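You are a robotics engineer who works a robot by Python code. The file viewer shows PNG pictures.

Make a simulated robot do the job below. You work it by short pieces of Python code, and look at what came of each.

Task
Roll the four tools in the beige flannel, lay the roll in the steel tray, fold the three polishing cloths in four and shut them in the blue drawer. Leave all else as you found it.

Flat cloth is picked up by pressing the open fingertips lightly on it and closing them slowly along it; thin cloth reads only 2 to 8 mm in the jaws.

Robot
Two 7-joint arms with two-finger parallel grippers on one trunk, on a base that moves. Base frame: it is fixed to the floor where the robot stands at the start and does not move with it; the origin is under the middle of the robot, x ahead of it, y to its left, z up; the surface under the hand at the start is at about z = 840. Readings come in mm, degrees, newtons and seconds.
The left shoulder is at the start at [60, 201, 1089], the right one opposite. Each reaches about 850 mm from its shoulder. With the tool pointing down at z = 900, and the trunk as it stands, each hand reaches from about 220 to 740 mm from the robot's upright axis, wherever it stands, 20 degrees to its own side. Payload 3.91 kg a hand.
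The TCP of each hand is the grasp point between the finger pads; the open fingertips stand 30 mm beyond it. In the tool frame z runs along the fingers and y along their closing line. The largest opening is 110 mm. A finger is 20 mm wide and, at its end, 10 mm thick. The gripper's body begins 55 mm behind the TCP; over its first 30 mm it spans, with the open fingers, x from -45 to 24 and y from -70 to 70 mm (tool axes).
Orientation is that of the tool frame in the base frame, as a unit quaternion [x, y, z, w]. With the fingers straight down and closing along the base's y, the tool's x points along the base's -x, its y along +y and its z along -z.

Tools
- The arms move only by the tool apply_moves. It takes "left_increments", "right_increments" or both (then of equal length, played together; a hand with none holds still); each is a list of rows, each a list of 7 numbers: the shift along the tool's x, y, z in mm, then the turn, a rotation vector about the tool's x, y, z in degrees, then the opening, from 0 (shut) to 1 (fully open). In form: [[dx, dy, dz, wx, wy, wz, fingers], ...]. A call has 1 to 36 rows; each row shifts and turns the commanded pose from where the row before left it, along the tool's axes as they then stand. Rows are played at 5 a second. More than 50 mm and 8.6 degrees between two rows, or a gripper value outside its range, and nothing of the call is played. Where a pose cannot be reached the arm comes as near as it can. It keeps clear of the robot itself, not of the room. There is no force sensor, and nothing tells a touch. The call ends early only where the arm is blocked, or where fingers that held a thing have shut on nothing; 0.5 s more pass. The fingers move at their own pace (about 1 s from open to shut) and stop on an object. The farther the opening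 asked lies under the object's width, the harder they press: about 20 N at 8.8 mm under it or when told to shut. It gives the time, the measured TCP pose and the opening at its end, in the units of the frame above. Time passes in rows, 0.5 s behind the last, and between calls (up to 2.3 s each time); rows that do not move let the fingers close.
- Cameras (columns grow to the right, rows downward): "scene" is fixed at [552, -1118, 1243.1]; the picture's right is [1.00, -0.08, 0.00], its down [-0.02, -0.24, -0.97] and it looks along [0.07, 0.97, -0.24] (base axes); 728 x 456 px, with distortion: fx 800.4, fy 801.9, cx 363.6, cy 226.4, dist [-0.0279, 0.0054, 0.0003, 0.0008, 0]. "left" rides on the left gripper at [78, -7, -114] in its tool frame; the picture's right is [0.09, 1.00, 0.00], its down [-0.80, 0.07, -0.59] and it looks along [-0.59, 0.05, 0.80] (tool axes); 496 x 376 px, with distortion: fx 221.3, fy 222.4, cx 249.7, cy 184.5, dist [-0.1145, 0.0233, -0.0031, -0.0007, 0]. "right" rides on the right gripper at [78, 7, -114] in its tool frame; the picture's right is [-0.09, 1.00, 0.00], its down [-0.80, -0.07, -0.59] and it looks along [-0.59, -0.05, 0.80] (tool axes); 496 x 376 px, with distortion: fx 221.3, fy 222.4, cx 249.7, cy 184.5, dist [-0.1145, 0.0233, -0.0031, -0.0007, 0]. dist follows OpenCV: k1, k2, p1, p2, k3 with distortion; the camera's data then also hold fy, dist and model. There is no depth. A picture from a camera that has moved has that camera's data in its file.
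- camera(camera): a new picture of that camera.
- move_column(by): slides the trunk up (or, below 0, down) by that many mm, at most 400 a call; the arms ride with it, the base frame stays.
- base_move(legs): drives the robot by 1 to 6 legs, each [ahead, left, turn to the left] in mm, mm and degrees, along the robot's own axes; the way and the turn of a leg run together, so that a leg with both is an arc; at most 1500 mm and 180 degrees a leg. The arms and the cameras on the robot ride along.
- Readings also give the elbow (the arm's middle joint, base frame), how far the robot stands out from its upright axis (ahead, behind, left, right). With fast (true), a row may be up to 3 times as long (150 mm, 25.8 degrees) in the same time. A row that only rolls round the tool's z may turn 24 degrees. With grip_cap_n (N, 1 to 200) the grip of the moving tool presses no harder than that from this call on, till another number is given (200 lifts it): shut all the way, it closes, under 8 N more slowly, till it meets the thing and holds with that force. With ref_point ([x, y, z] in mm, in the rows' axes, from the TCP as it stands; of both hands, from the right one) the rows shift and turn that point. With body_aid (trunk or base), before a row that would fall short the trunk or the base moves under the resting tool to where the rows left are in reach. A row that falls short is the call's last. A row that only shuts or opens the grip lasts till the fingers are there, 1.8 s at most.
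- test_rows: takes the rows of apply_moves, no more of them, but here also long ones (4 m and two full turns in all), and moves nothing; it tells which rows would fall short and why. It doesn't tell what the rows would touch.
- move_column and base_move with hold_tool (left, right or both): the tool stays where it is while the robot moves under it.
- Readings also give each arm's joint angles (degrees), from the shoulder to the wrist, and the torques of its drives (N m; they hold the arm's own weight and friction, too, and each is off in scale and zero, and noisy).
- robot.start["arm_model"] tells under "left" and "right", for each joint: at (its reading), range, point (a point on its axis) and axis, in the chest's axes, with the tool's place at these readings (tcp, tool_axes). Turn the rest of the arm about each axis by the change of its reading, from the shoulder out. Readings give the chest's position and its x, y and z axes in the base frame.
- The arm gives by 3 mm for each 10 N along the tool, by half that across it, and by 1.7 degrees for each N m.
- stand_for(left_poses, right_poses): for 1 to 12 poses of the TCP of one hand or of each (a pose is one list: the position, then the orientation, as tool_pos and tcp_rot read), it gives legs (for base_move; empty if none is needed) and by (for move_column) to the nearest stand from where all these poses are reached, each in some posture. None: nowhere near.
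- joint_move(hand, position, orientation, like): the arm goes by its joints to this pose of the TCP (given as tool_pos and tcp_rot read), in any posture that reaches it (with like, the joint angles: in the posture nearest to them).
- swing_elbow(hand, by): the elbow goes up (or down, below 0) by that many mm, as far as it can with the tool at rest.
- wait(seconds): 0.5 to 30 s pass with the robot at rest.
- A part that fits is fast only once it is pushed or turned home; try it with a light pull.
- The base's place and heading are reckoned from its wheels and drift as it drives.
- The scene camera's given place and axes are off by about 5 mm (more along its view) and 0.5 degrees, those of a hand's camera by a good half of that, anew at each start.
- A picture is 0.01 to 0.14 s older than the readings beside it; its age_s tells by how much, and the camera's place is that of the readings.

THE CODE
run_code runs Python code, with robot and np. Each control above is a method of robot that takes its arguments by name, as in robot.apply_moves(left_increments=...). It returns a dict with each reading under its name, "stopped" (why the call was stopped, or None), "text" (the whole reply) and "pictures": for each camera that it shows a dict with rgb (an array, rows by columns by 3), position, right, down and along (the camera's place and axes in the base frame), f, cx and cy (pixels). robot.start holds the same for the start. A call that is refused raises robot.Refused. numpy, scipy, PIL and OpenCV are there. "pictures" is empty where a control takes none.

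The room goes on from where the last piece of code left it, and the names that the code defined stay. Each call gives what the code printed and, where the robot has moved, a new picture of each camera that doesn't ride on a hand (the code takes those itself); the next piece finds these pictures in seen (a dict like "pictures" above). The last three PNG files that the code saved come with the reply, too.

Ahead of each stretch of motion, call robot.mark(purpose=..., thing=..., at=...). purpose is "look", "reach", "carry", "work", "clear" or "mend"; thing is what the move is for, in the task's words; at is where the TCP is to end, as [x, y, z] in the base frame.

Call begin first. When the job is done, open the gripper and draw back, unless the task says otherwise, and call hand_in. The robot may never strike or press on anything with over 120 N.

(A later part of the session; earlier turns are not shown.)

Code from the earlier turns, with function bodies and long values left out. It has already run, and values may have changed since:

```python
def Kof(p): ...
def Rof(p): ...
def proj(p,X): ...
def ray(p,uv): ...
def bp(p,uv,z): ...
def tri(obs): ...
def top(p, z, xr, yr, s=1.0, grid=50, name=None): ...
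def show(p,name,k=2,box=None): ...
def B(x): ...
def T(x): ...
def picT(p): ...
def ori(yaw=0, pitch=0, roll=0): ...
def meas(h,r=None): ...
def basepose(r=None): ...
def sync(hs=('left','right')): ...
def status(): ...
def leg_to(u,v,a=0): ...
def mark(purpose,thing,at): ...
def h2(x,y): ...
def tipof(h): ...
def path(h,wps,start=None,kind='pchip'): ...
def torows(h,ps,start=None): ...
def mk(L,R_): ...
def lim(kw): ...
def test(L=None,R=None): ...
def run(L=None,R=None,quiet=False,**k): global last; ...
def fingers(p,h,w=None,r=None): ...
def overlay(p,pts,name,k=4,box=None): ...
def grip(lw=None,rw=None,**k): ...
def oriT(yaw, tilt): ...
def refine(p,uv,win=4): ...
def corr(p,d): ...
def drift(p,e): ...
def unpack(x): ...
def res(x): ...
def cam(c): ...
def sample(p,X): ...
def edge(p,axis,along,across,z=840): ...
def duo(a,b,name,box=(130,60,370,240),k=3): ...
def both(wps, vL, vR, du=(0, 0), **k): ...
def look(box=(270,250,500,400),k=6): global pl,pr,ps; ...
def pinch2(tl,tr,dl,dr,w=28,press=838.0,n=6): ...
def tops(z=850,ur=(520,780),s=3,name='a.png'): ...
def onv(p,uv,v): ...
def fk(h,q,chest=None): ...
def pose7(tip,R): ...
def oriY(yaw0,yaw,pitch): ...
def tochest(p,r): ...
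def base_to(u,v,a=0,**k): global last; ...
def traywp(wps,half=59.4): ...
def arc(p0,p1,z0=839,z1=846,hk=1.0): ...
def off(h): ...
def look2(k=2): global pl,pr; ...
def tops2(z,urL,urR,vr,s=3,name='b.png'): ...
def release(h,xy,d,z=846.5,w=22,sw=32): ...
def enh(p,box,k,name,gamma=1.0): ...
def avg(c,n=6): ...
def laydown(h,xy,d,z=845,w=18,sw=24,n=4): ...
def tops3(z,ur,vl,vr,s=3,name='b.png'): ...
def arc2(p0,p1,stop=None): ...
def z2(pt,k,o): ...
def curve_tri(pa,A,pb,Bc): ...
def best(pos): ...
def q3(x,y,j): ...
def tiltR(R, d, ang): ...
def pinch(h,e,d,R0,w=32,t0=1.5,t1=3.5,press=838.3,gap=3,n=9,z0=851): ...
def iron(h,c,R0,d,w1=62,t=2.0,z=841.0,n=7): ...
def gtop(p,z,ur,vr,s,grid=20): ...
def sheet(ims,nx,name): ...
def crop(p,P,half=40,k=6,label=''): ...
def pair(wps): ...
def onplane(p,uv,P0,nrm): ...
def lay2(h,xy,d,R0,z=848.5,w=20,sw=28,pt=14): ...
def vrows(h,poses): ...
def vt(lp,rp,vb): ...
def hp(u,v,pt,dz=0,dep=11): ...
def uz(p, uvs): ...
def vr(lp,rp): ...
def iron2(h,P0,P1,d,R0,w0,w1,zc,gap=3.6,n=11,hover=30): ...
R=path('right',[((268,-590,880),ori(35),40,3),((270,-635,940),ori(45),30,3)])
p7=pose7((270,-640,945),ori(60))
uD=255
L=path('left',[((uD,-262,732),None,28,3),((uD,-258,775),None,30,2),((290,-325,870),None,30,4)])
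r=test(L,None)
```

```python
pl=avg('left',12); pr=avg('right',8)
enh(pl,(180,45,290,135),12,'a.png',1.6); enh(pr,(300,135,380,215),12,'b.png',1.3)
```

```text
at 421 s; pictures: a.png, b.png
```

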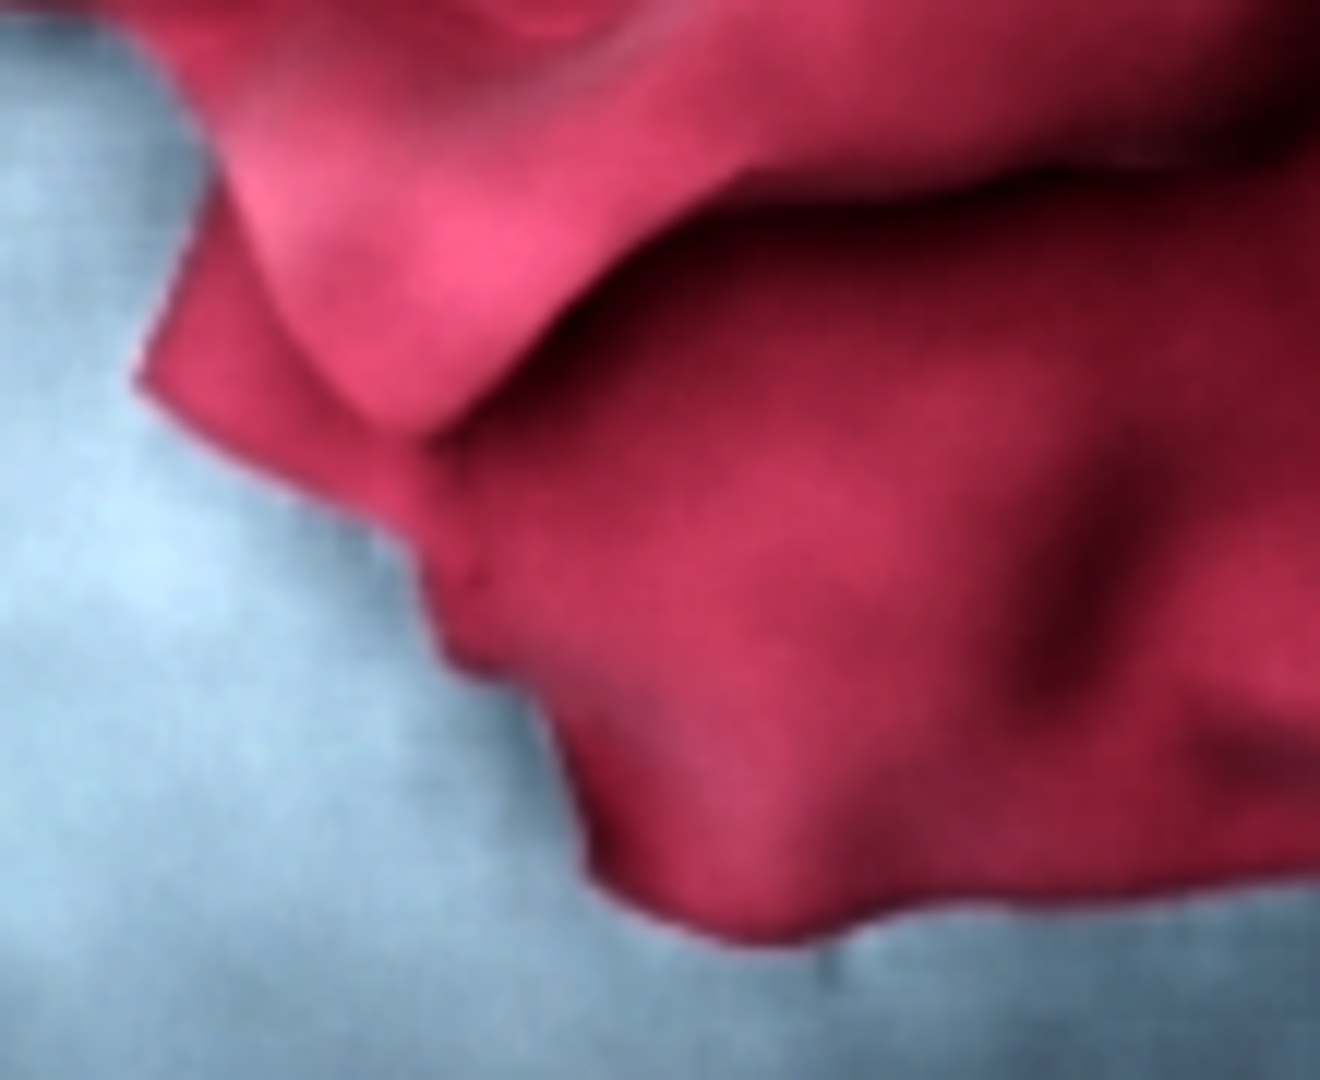

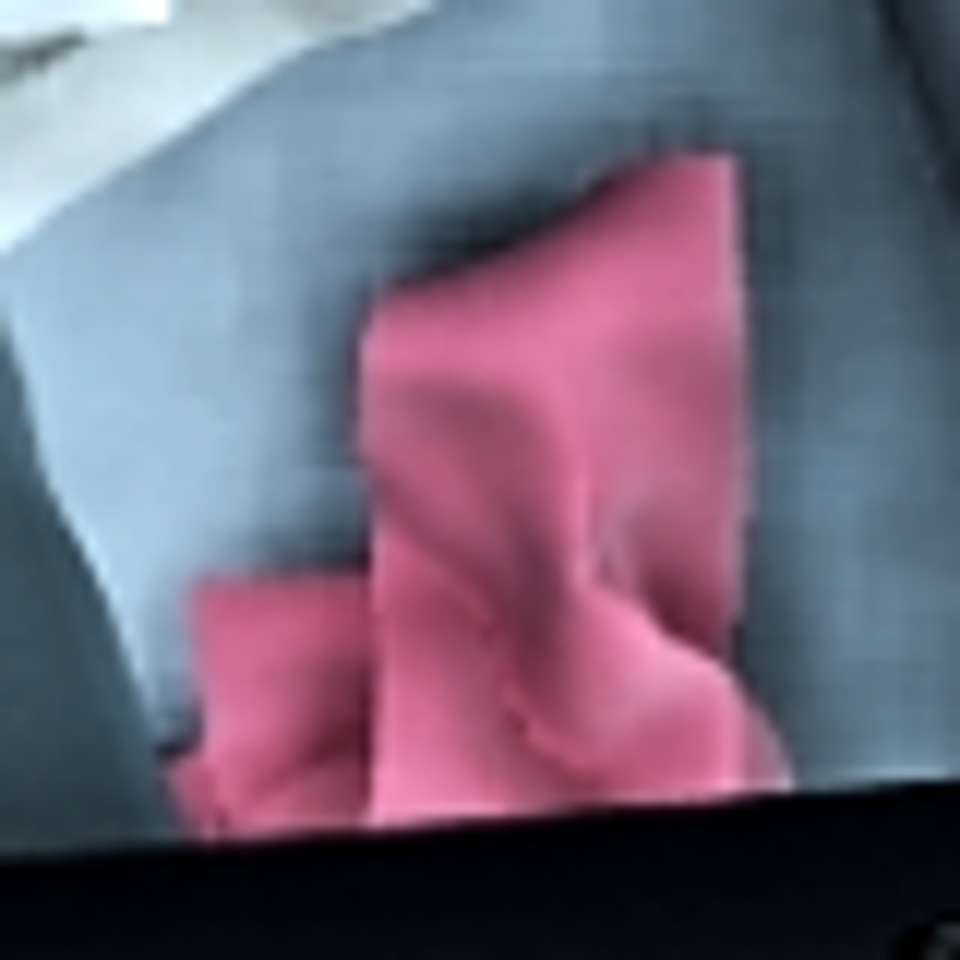

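```python
mark('mend','pink polishing cloth',(306,-338,800))
L=path('left',[((295,-332,850),ori(-50,1),24,6),((303,-338,775),ori(-90,2.5),24,6)])
r=test(L,None)
if 'every row' in r['text']:
    run(L,None); pl2=avg('left',6)
    enh(pl2,(130,0,430,220),4,'a.png',1.0); top(pl2,724,(200,400),(-440,-220),4,grid=20,name='b.png')
```

```text
{'left_increments': (np.float64(16.8), np.float64(8.3), 12)}
every row is in reach
t 423.5 base [ -91.1 -186.2   -0.1] chest z 1089.0 stopped None
left tcp [ 301.1 -337.6  806.8] tip [ 302.2 -337.6  776.8] err [-0.6  0.4  1.8] [-0.1  0.5  0.1] w 25.5 q [-38.8, 74.0, 6.9, 83.6, -36.5, 40.6, -17.2] tq [-5.38, -25.64, 1.54, -4.12, -0.04, -0.1, -0.07]
right tcp [ 270.3 -639.9  975. ] tip [ 270.4 -639.8  945. ] err [0.4 0.  0.2] [ 0.   0.  -0.1] w 30.0 q [20.1, 16.0, -17.6, 103.8, -14.7, 49.5, -87.8] tq [-3.12, -8.11, 1.67, -4.88, -0.05, 0.1, -0.01]
at 423 s; pictures: scene, a.png, b.png
```

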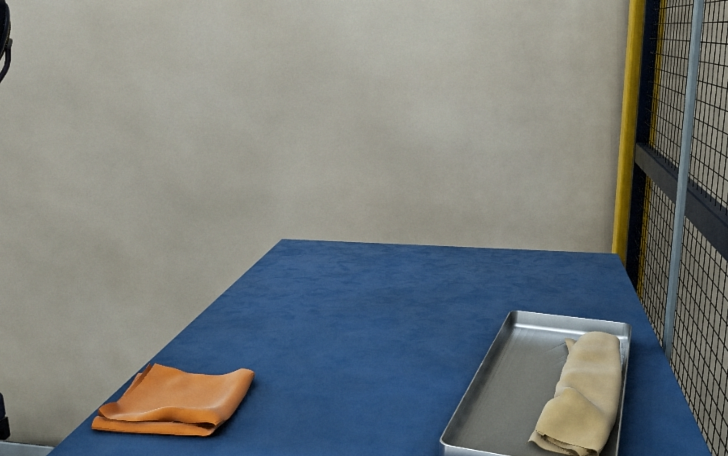

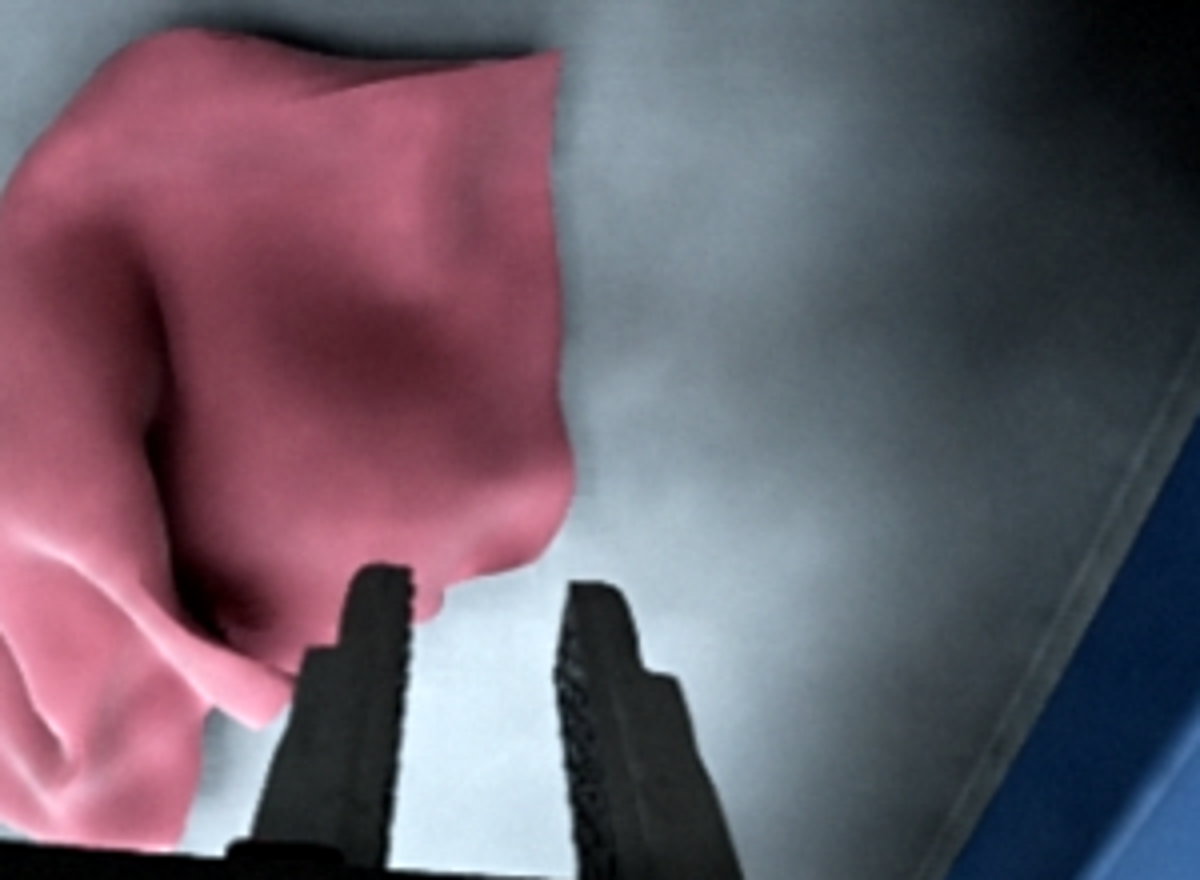

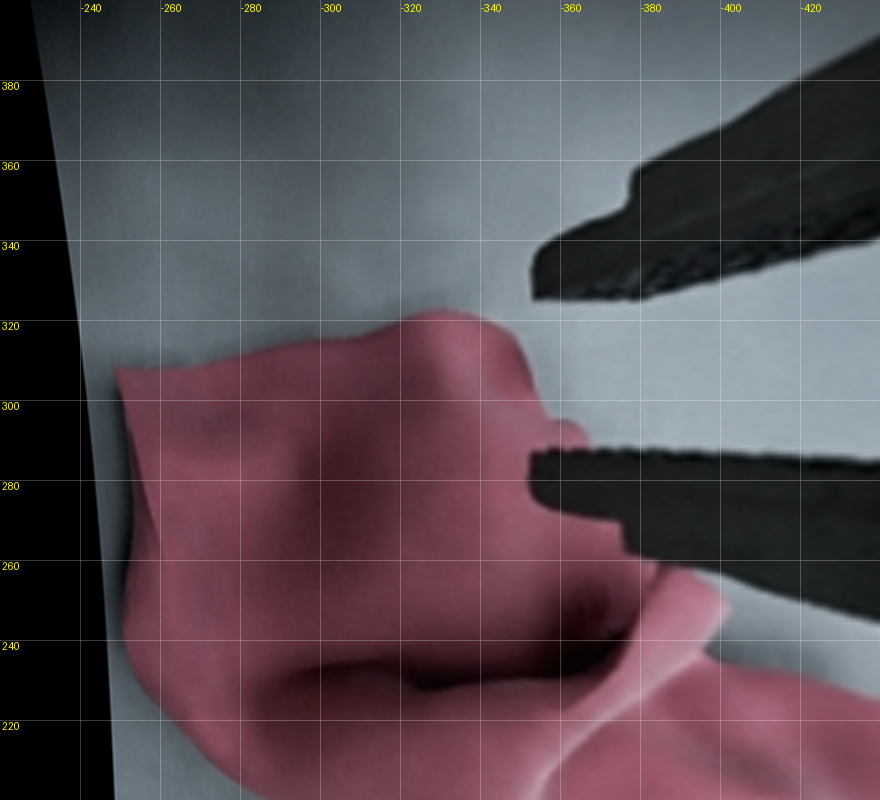

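```python
for uv in [(130+1085/4-.5,872/4-.5),(130+1195/4-.5,712/4-.5)]: print('top',bp(pl2,uv,839).round(1))
for uv in [(130+952/4-.5,872/4-.5),(130+1195/4-.5,425/4-.5)]: print('bottom',[bp(pl2,uv,z)[0].round(1) for z in (805,810,815)])
print('top old',bp(pl,(100+450/5,995/5),839).round(1),bp(pl,(100+10/5,950/5),812).round(1))
# gripper half width from the scene picture (left hand at yaw -90, earlier)
```

```text
top [[ 379.8 -333.5  839. ]]
top [[ 380.3 -307.   839. ]]
bottom [array([ 391.4, -366.8,  805. ]), array([ 386.7, -362. ,  810. ]), array([ 382. , -357.2,  815. ])]
bottom [array([ 392.2, -282.1,  805. ]), array([ 387.5, -281.1,  810. ]), array([ 382.7, -280.1,  815. ])]
top old [[ 362.8 -380.2  839. ]] [[ 383.6 -493.7  812. ]]
at 423 s; pictures: none, as the robot has not moved
```

```python
mark('mend','pink polishing cloth',(285,-275,850))
o=off('left'); vC=-333+o[1]
L=path('left',[((308+o[0],vC,735),ori(-90,2),32,3),((308+o[0],vC,715.6),None,32,3),(None,None,None,1)])
L+=path('left',[((293+o[0],vC,715.8),ori(-90,-2.5),0,9),(None,None,0,3)],start=L[-1],kind='lin')
L+=path('left',[((293,vC,726),None,0,1),((290,-318,765),ori(-90),0,3),((285,-275,820),None,0,4),(None,None,0,1)],start=L[-1])
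r=test(L,None)
if 'every row' in r['text']:
    run(L,None); pl2=avg('left',3); pr=avg('right',3)
    enh(pl2,(100,0,400,220),4,'a.png',1.0); enh(pr,(220,100,400,220),6,'b.png',1.0)
```

```text
{'left_increments': (np.float64(23.1), np.float64(0.8), 28)}
every row is in reach
t 429.3 base [ -91.1 -186.2   -0.1] chest z 1089.4 stopped None
left tcp [ 284.  -274.8  851.9] tip [ 283.9 -274.7  821.9] err [-1.   0.2  1.9] [0.2 0.3 0.5] w 2.5 q [-33.5, 62.0, 8.6, 97.3, -37.0, 40.6, -18.6] tq [-5.33, -21.68, 1.86, -4.09, 0.04, 0.14, -0.11]
right tcp [ 270.4 -640.   975. ] tip [ 270.4 -639.9  945. ] err [ 0.4 -0.1  0.2] [ 0.   0.  -0.1] w 30.0 q [20.2, 16.1, -17.6, 103.7, -14.6, 49.4, -87.9] tq [-3.02, -7.67, 1.72, -5.16, -0.03, 0.07, -0.03]
at 430 s; pictures: scene, a.png, b.png
```

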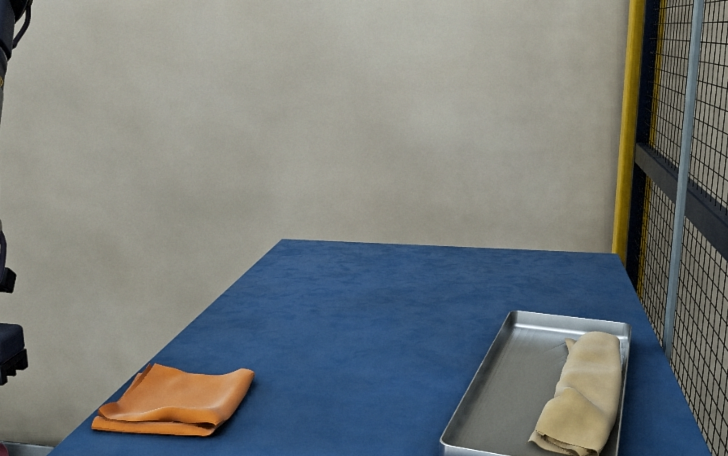

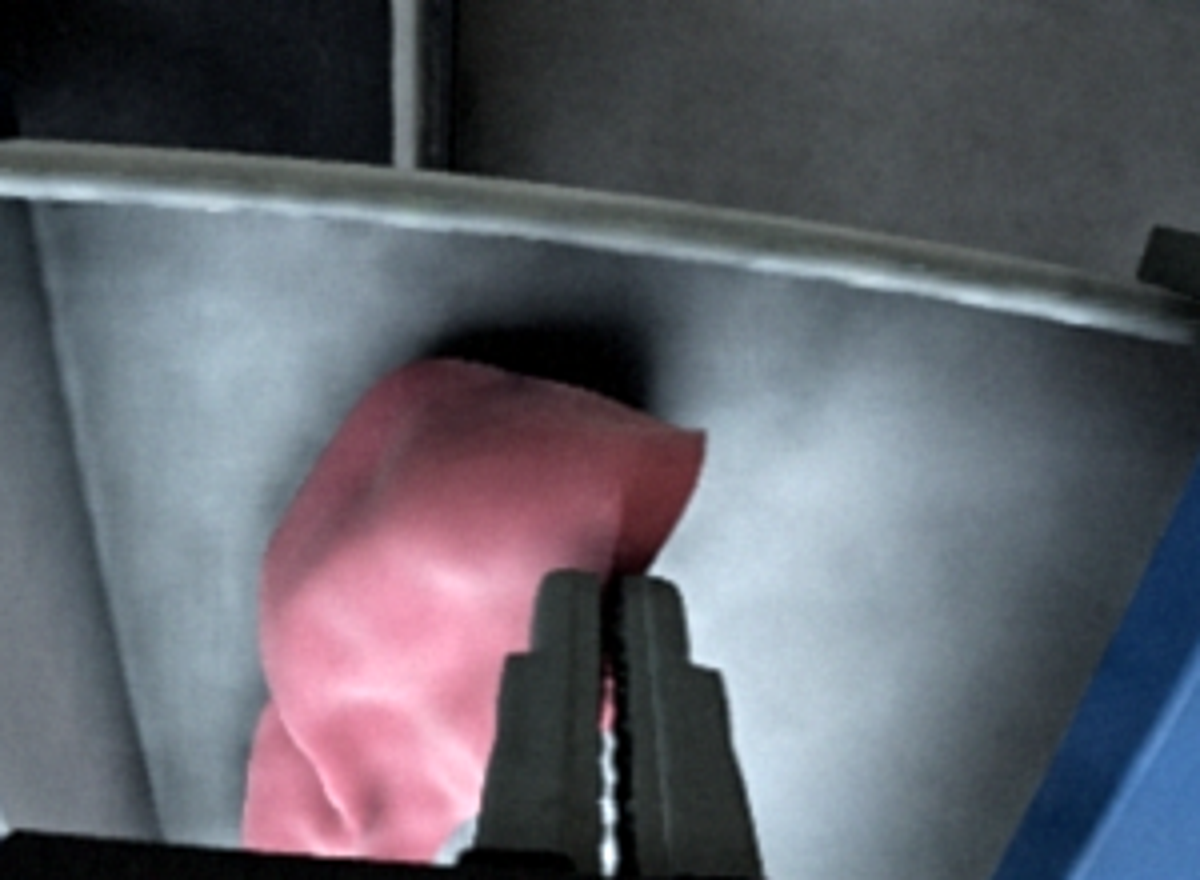

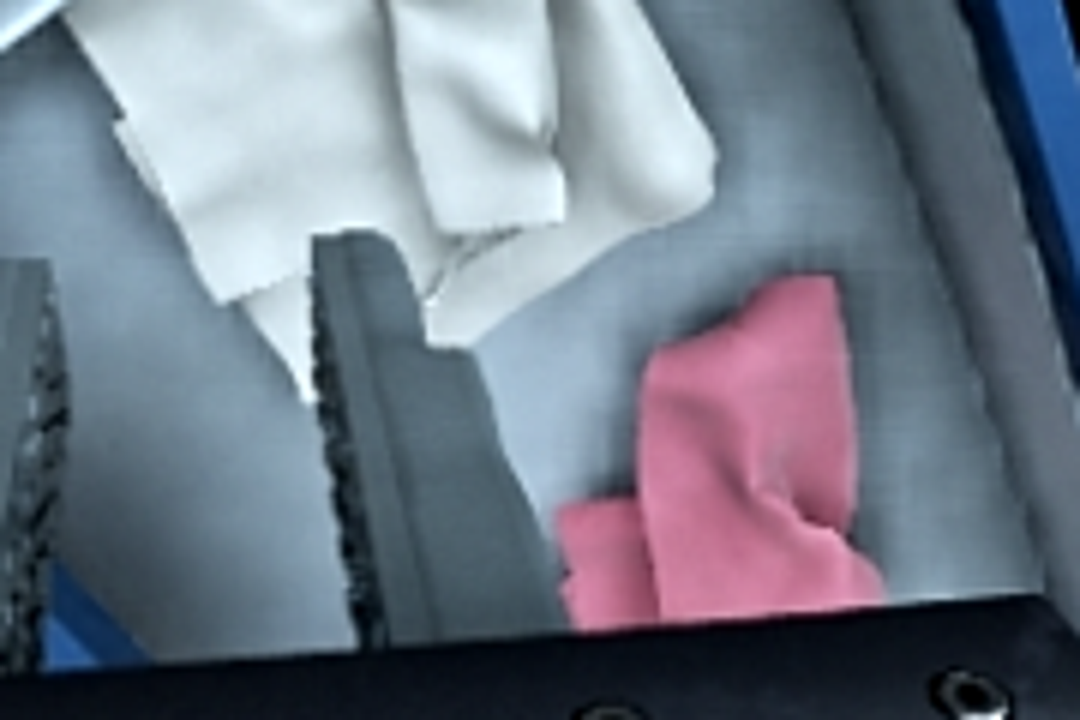

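```python
mark('mend','pink polishing cloth',(262,-400,850))
R=path('right',[((266,-500,890),ori(85),30,4),((262,-402,822),ori(100),30,4)])
r=test(None,R)
if 'every row' in r['text']:
    run(None,R); pr=avg('right',6)
    enh(pr,(130,40,400,220),5,'a.png',1.0); top(pr,722,(140,380),(-500,-240),4,grid=20,name='b.png')
```

```text
{'right_increments': (np.float64(41.0), np.float64(6.3), 8)}
every row is in reach
t 431.8 base [ -91.1 -186.2   -0.1] chest z 1089.4 stopped None
left tcp [ 284.6 -274.6  852.2] tip [ 284.5 -274.5  822.2] err [-0.4  0.4  2.2] [0.2 0.3 0.5] w 2.5 q [-33.6, 62.0, 8.6, 97.2, -37.0, 40.8, -18.6] tq [-5.15, -22.52, 1.79, -3.85, 0.02, 0.09, -0.09]
right tcp [ 261.3 -402.   852.6] tip [ 261.1 -402.2  822.6] err [-0.7  0.   0.6] [-0.3  0.3  0.2] w 30.0 q [-6.9, 36.7, -13.8, 126.7, -37.8, 20.0, -68.3] tq [-3.74, -7.88, 1.8, -1.81, 0.11, 0.24, -0.06]
at 432 s; pictures: scene, a.png, b.png
```

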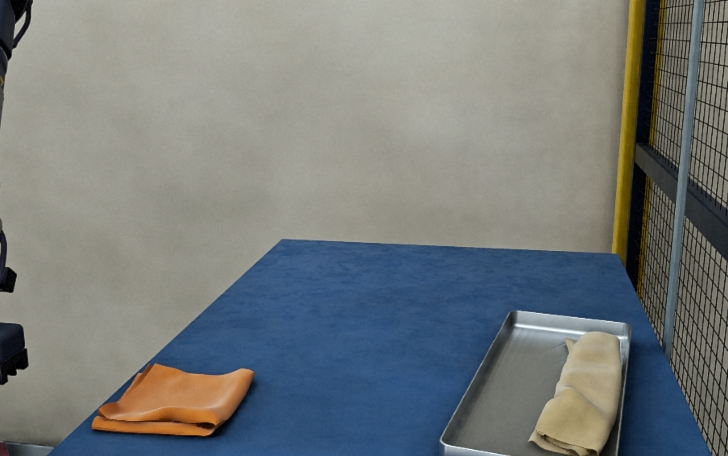

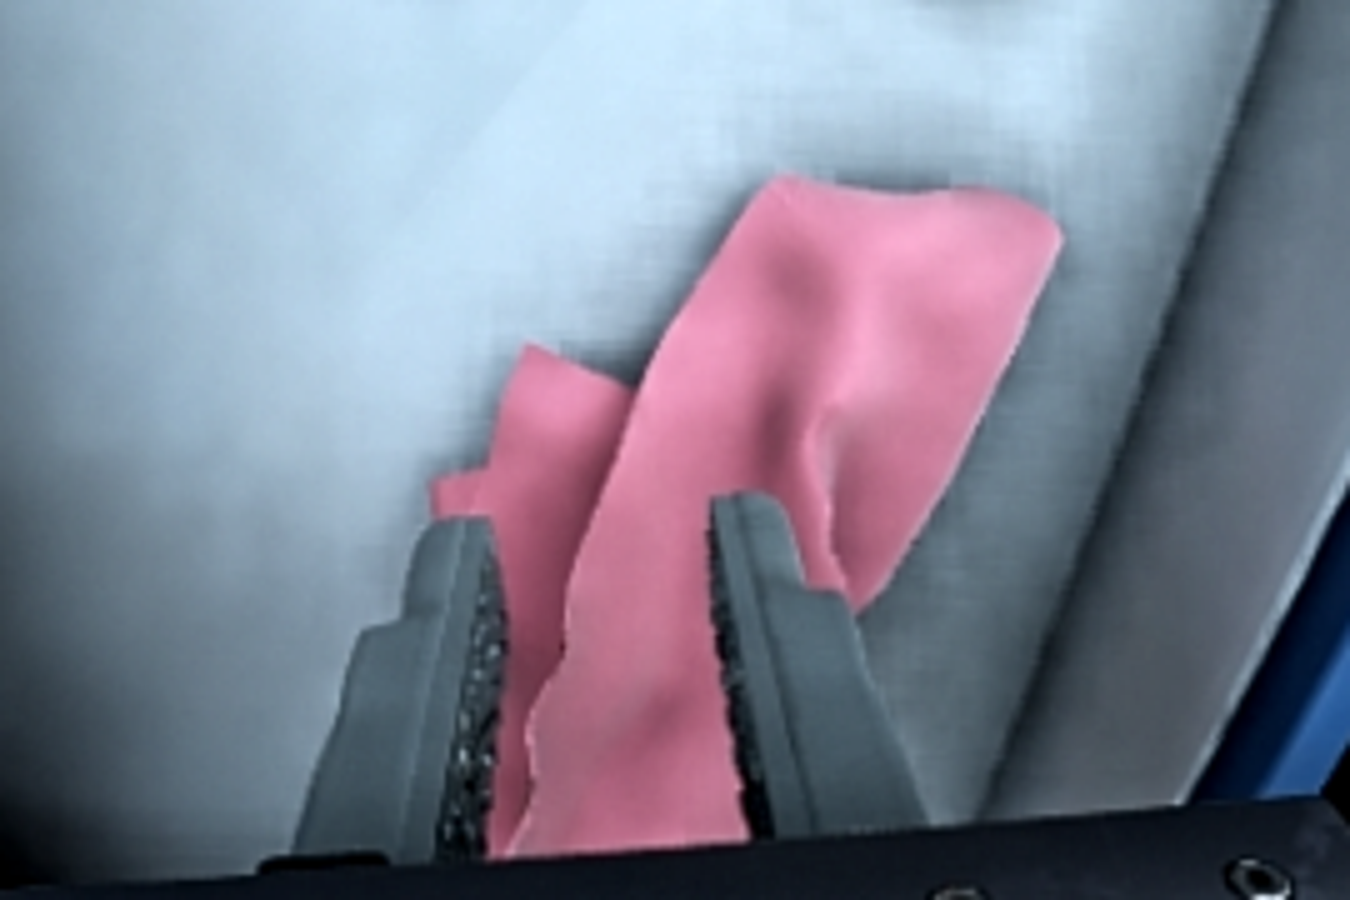

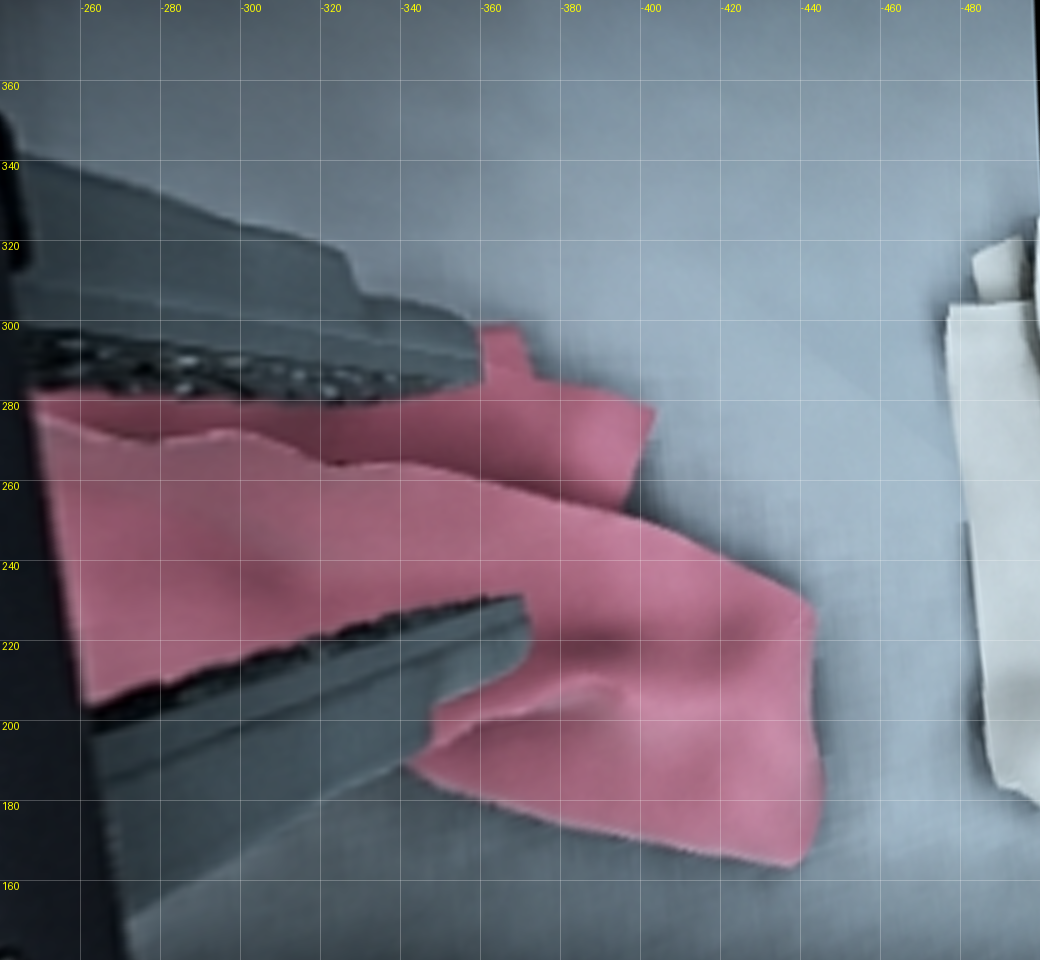

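```python
mark('mend','pink polishing cloth',(290,-392,820))
R=path('right',[((288,-392,790),ori(93),44,4)])
r=test(None,R)
if 'every row' in r['text']:
    run(None,R); pr2=avg('right',10)
    enh(pr2,(190,70,330,220),7,'a.png',1.3); top(pr2,721,(220,340),(-430,-240),6,grid=20,name='b.png')
```

```text
{'right_increments': (np.float64(10.6), np.float64(1.8), 4)}
every row is in reach
t 433.2 base [ -91.1 -186.2   -0.1] chest z 1089.4 stopped None
left tcp [ 284.7 -274.5  852.1] tip [ 284.5 -274.4  822.1] err [-0.3  0.5  2.1] [0.2 0.3 0.5] w 2.5 q [-33.6, 62.0, 8.6, 97.2, -37.0, 40.8, -18.6] tq [-5.25, -22.54, 1.92, -3.75, 0.01, 0.06, -0.09]
right tcp [ 287.6 -392.   820. ] tip [ 287.4 -391.9  790. ] err [-0.4 -0.  -0. ] [0.1 0.3 0. ] w 44.2 q [-7.1, 45.0, -14.4, 120.5, -34.8, 17.4, -62.6] tq [-5.14, -9.04, 1.34, -0.89, -0.1, 0.02, -0.06]
at 433 s; pictures: scene, a.png, b.png
```

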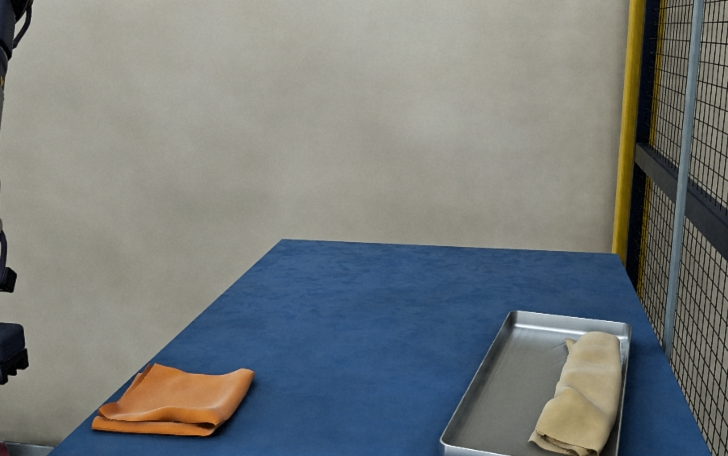

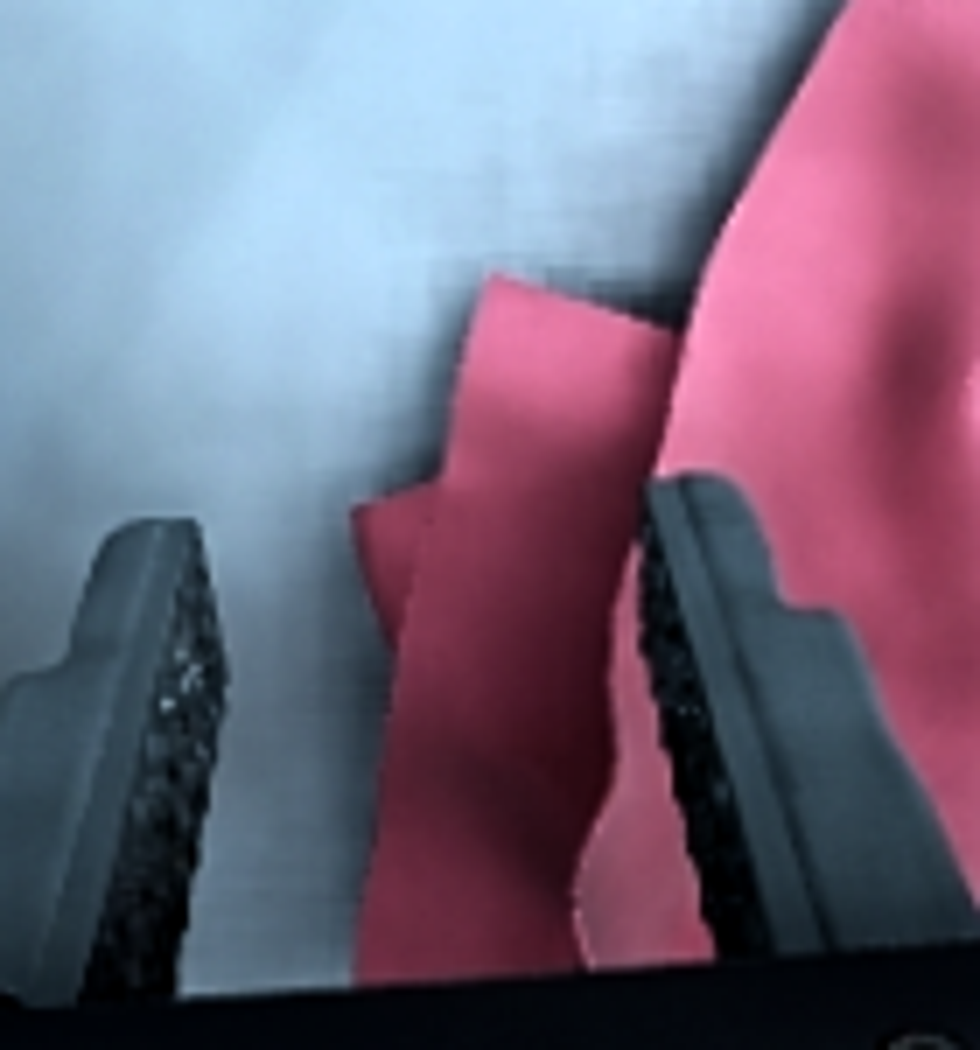

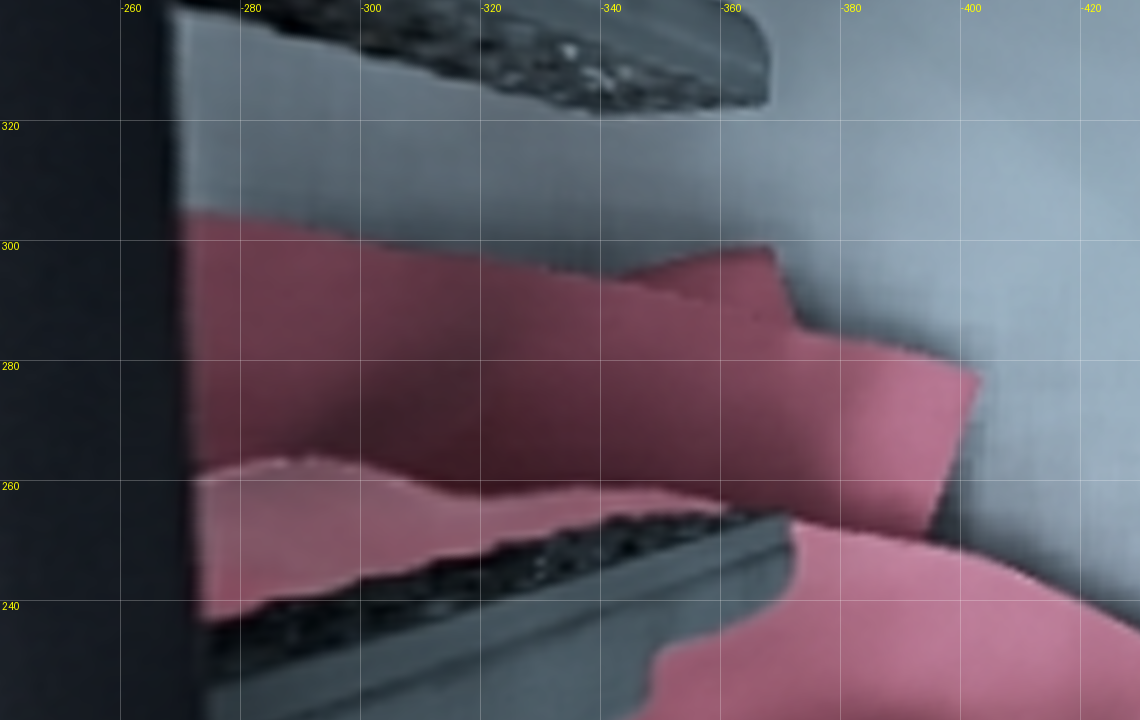

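```python
mark('mend','pink polishing cloth',(265,-400,800))
dD=np.array([-0.975,0.22]); dD/=np.linalg.norm(dD)
R=pinch('right',(281.5,-390),dD,ori(77.3),w=25,t0=1.5,t1=3.5,gap=3,z0=735,press=716.0)
t=R[-1][0]+30*R[-1][1][:,2]
R+=path('right',[((t[0],t[1],724),None,0,1),((t[0]+12,t[1]-6,765),ori(80),0,4),(None,None,0,1)],start=R[-1])
r=test(None,R)
if 'every row' in r['text']:
    run(None,R); pr2=avg('right',4)
    enh(pr2,(160,50,380,220),6,'a.png',1.1)
```

```text
{'right_increments': (np.float64(23.5), np.float64(5.3), 24)}
every row is in reach
t 438.3 base [ -91.1 -186.1   -0.1] chest z 1089.4 stopped None
left tcp [ 284.8 -274.5  852.2] tip [ 284.5 -274.4  822.2] err [-0.2  0.5  2.2] [0.2 0.4 0.5] w 2.5 q [-33.5, 62.0, 8.6, 97.2, -37.0, 40.8, -18.6] tq [-5.27, -22.36, 1.83, -3.58, -0.03, 0.0, -0.07]
right tcp [ 271.4 -391.2  795.3] tip [ 271.2 -391.2  765.3] err [-1.1 -0.1  0.3] [-0.   0.3 -0.2] w 2.0 q [-10.6, 50.2, -20.0, 122.6, -30.8, 9.6, -51.7] tq [-4.41, -9.04, 1.26, -0.38, -0.06, 0.18, -0.07]
at 438 s; pictures: scene, a.png
```

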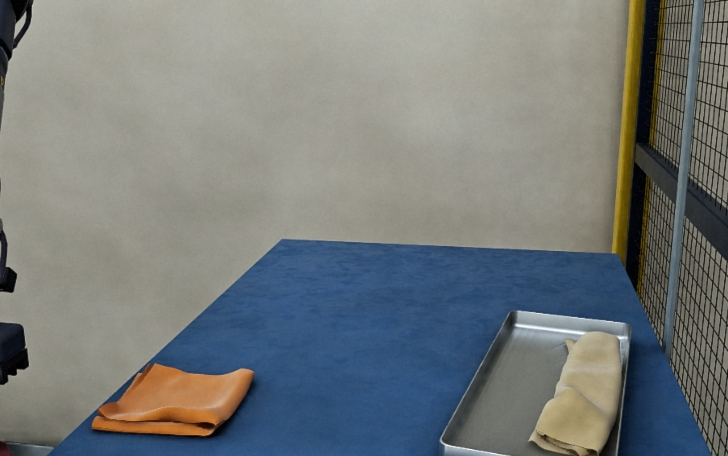

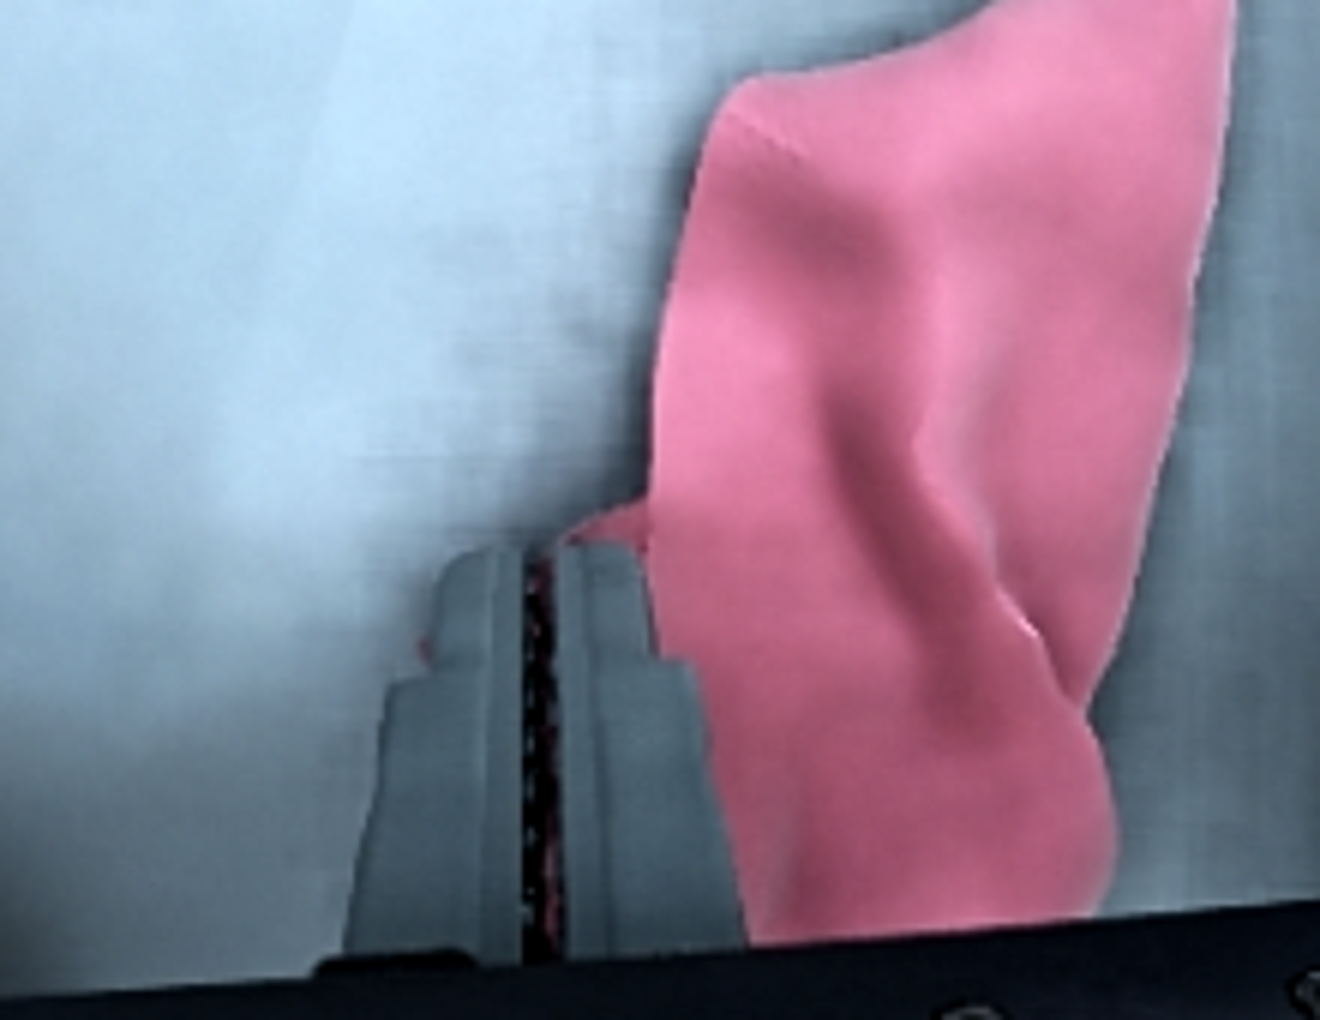

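```python
mark('mend','pink polishing cloth',(197,-170,1210))
Pl,Pr,Q=pair([(272,-330,900,92,150,4),(270,-310,1030,110,195,5),(285,-250,1150,140,212,6),(306,-175,1180,180,216,8)])
n=len(Q); k=np.arange(1,n+1); dz=(tipof('left')[2]-tipof('right')[2])/2*np.clip(1-k/6,0,1)
Pl[:,2]+=dz; Pr[:,2]-=dz
yl=np.interp(k,[0,13,n],[-90,-190,-180]); yr=np.interp(k,[0,4,n],[80,90,180])
L=path('left',[(Pl[i],ori(yl[i]),0,1) for i in range(n)],kind='lin')
R=path('right',[(Pr[i],ori(yr[i]),0,1) for i in range(n)],kind='lin')
r=test(L,R)
if 'every row' in r['text']:
    run(L,R); pl=avg('left',2);pr=avg('right',2)
    duo(pl,pr,'a.png',box=(0,0,496,376),k=2)
```

```text
{'left_increments': (np.float64(28.8), np.float64(7.7), 23), 'right_increments': (np.float64(32.1), np.float64(4.7), 23)}
every row is in reach
t 444.1 base [ -91.1 -186.2   -0.1] chest z 1089.3 stopped None
left tcp [ 198.1 -174.4 1211.7] tip [ 197.9 -174.4 1181.7] err [0.1 0.6 1.7] [-0.2  0.3  0.1] w 2.5 q [-12.7, 17.0, 49.4, 94.2, -21.6, 93.1, -114.9] tq [-2.66, -10.16, 1.78, -6.68, -0.01, 0.0, -0.11]
right tcp [ 413.1 -175.4 1209.2] tip [ 413.1 -175.3 1179.2] err [-0.9 -0.4 -0.8] [0.2 0.  0.2] w 1.8 q [-27.7, 42.6, 16.1, 51.1, -26.2, 100.1, -141.0] tq [-5.45, -10.52, 2.71, -6.41, -0.03, 0.09, -0.04]
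at 445 s; pictures: scene, a.png
```

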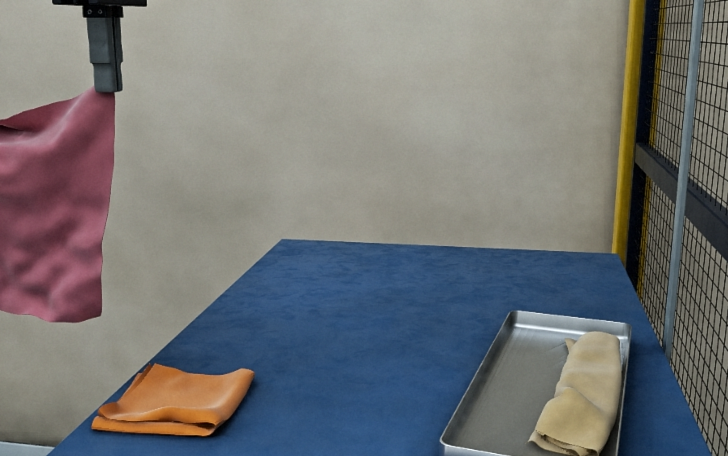

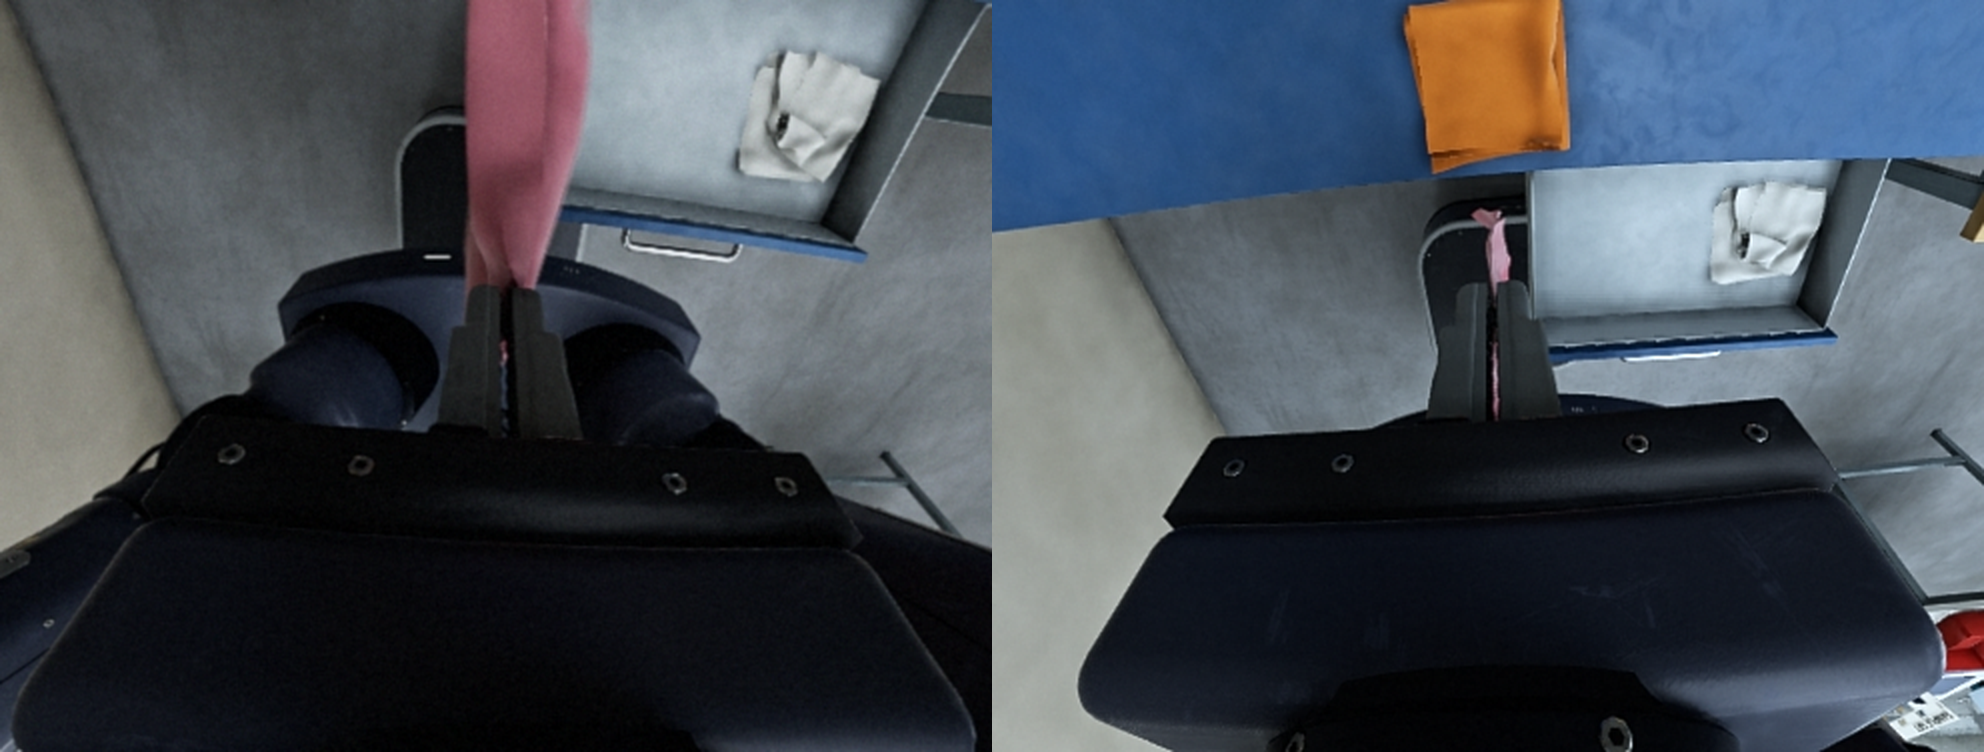

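```python
mark('mend','pink polishing cloth',(443,10,1210))
base_to(152,0,0)
ps=avg('scene',2);pl=avg('left',2);pr=avg('right',2)
show(ps,'b.png',3,(130,30,480,400)); duo(pl,pr,'a.png',box=(0,0,496,376),k=2)
```

```text
[242.85198330538782, 186.53959961935203, 0.1399999999999988]
t 447.2 base [153.3  -0.1  -0.1] chest z 1089.3 stopped None
left tcp [ 441.1   10.2 1211.6] tip [ 440.9   10.1 1181.6] err [0.1 0.6 1.7] [-0.2  0.3  0.1] w 2.5 q [-12.6, 17.0, 49.4, 94.2, -21.6, 93.1, -114.9] tq [-2.97, -11.17, 1.84, -6.66, 0.04, 0.01, -0.07]
right tcp [ 656.1    9.1 1209.4] tip [ 656.     9.2 1179.4] err [-0.9 -0.4 -0.8] [0.2 0.  0.2] w 1.8 q [-27.8, 42.9, 16.0, 50.6, -26.2, 100.5, -141.1] tq [-5.43, -11.25, 2.64, -6.0, 0.0, 0.1, -0.01]
at 449 s; pictures: scene, b.png, a.png
```

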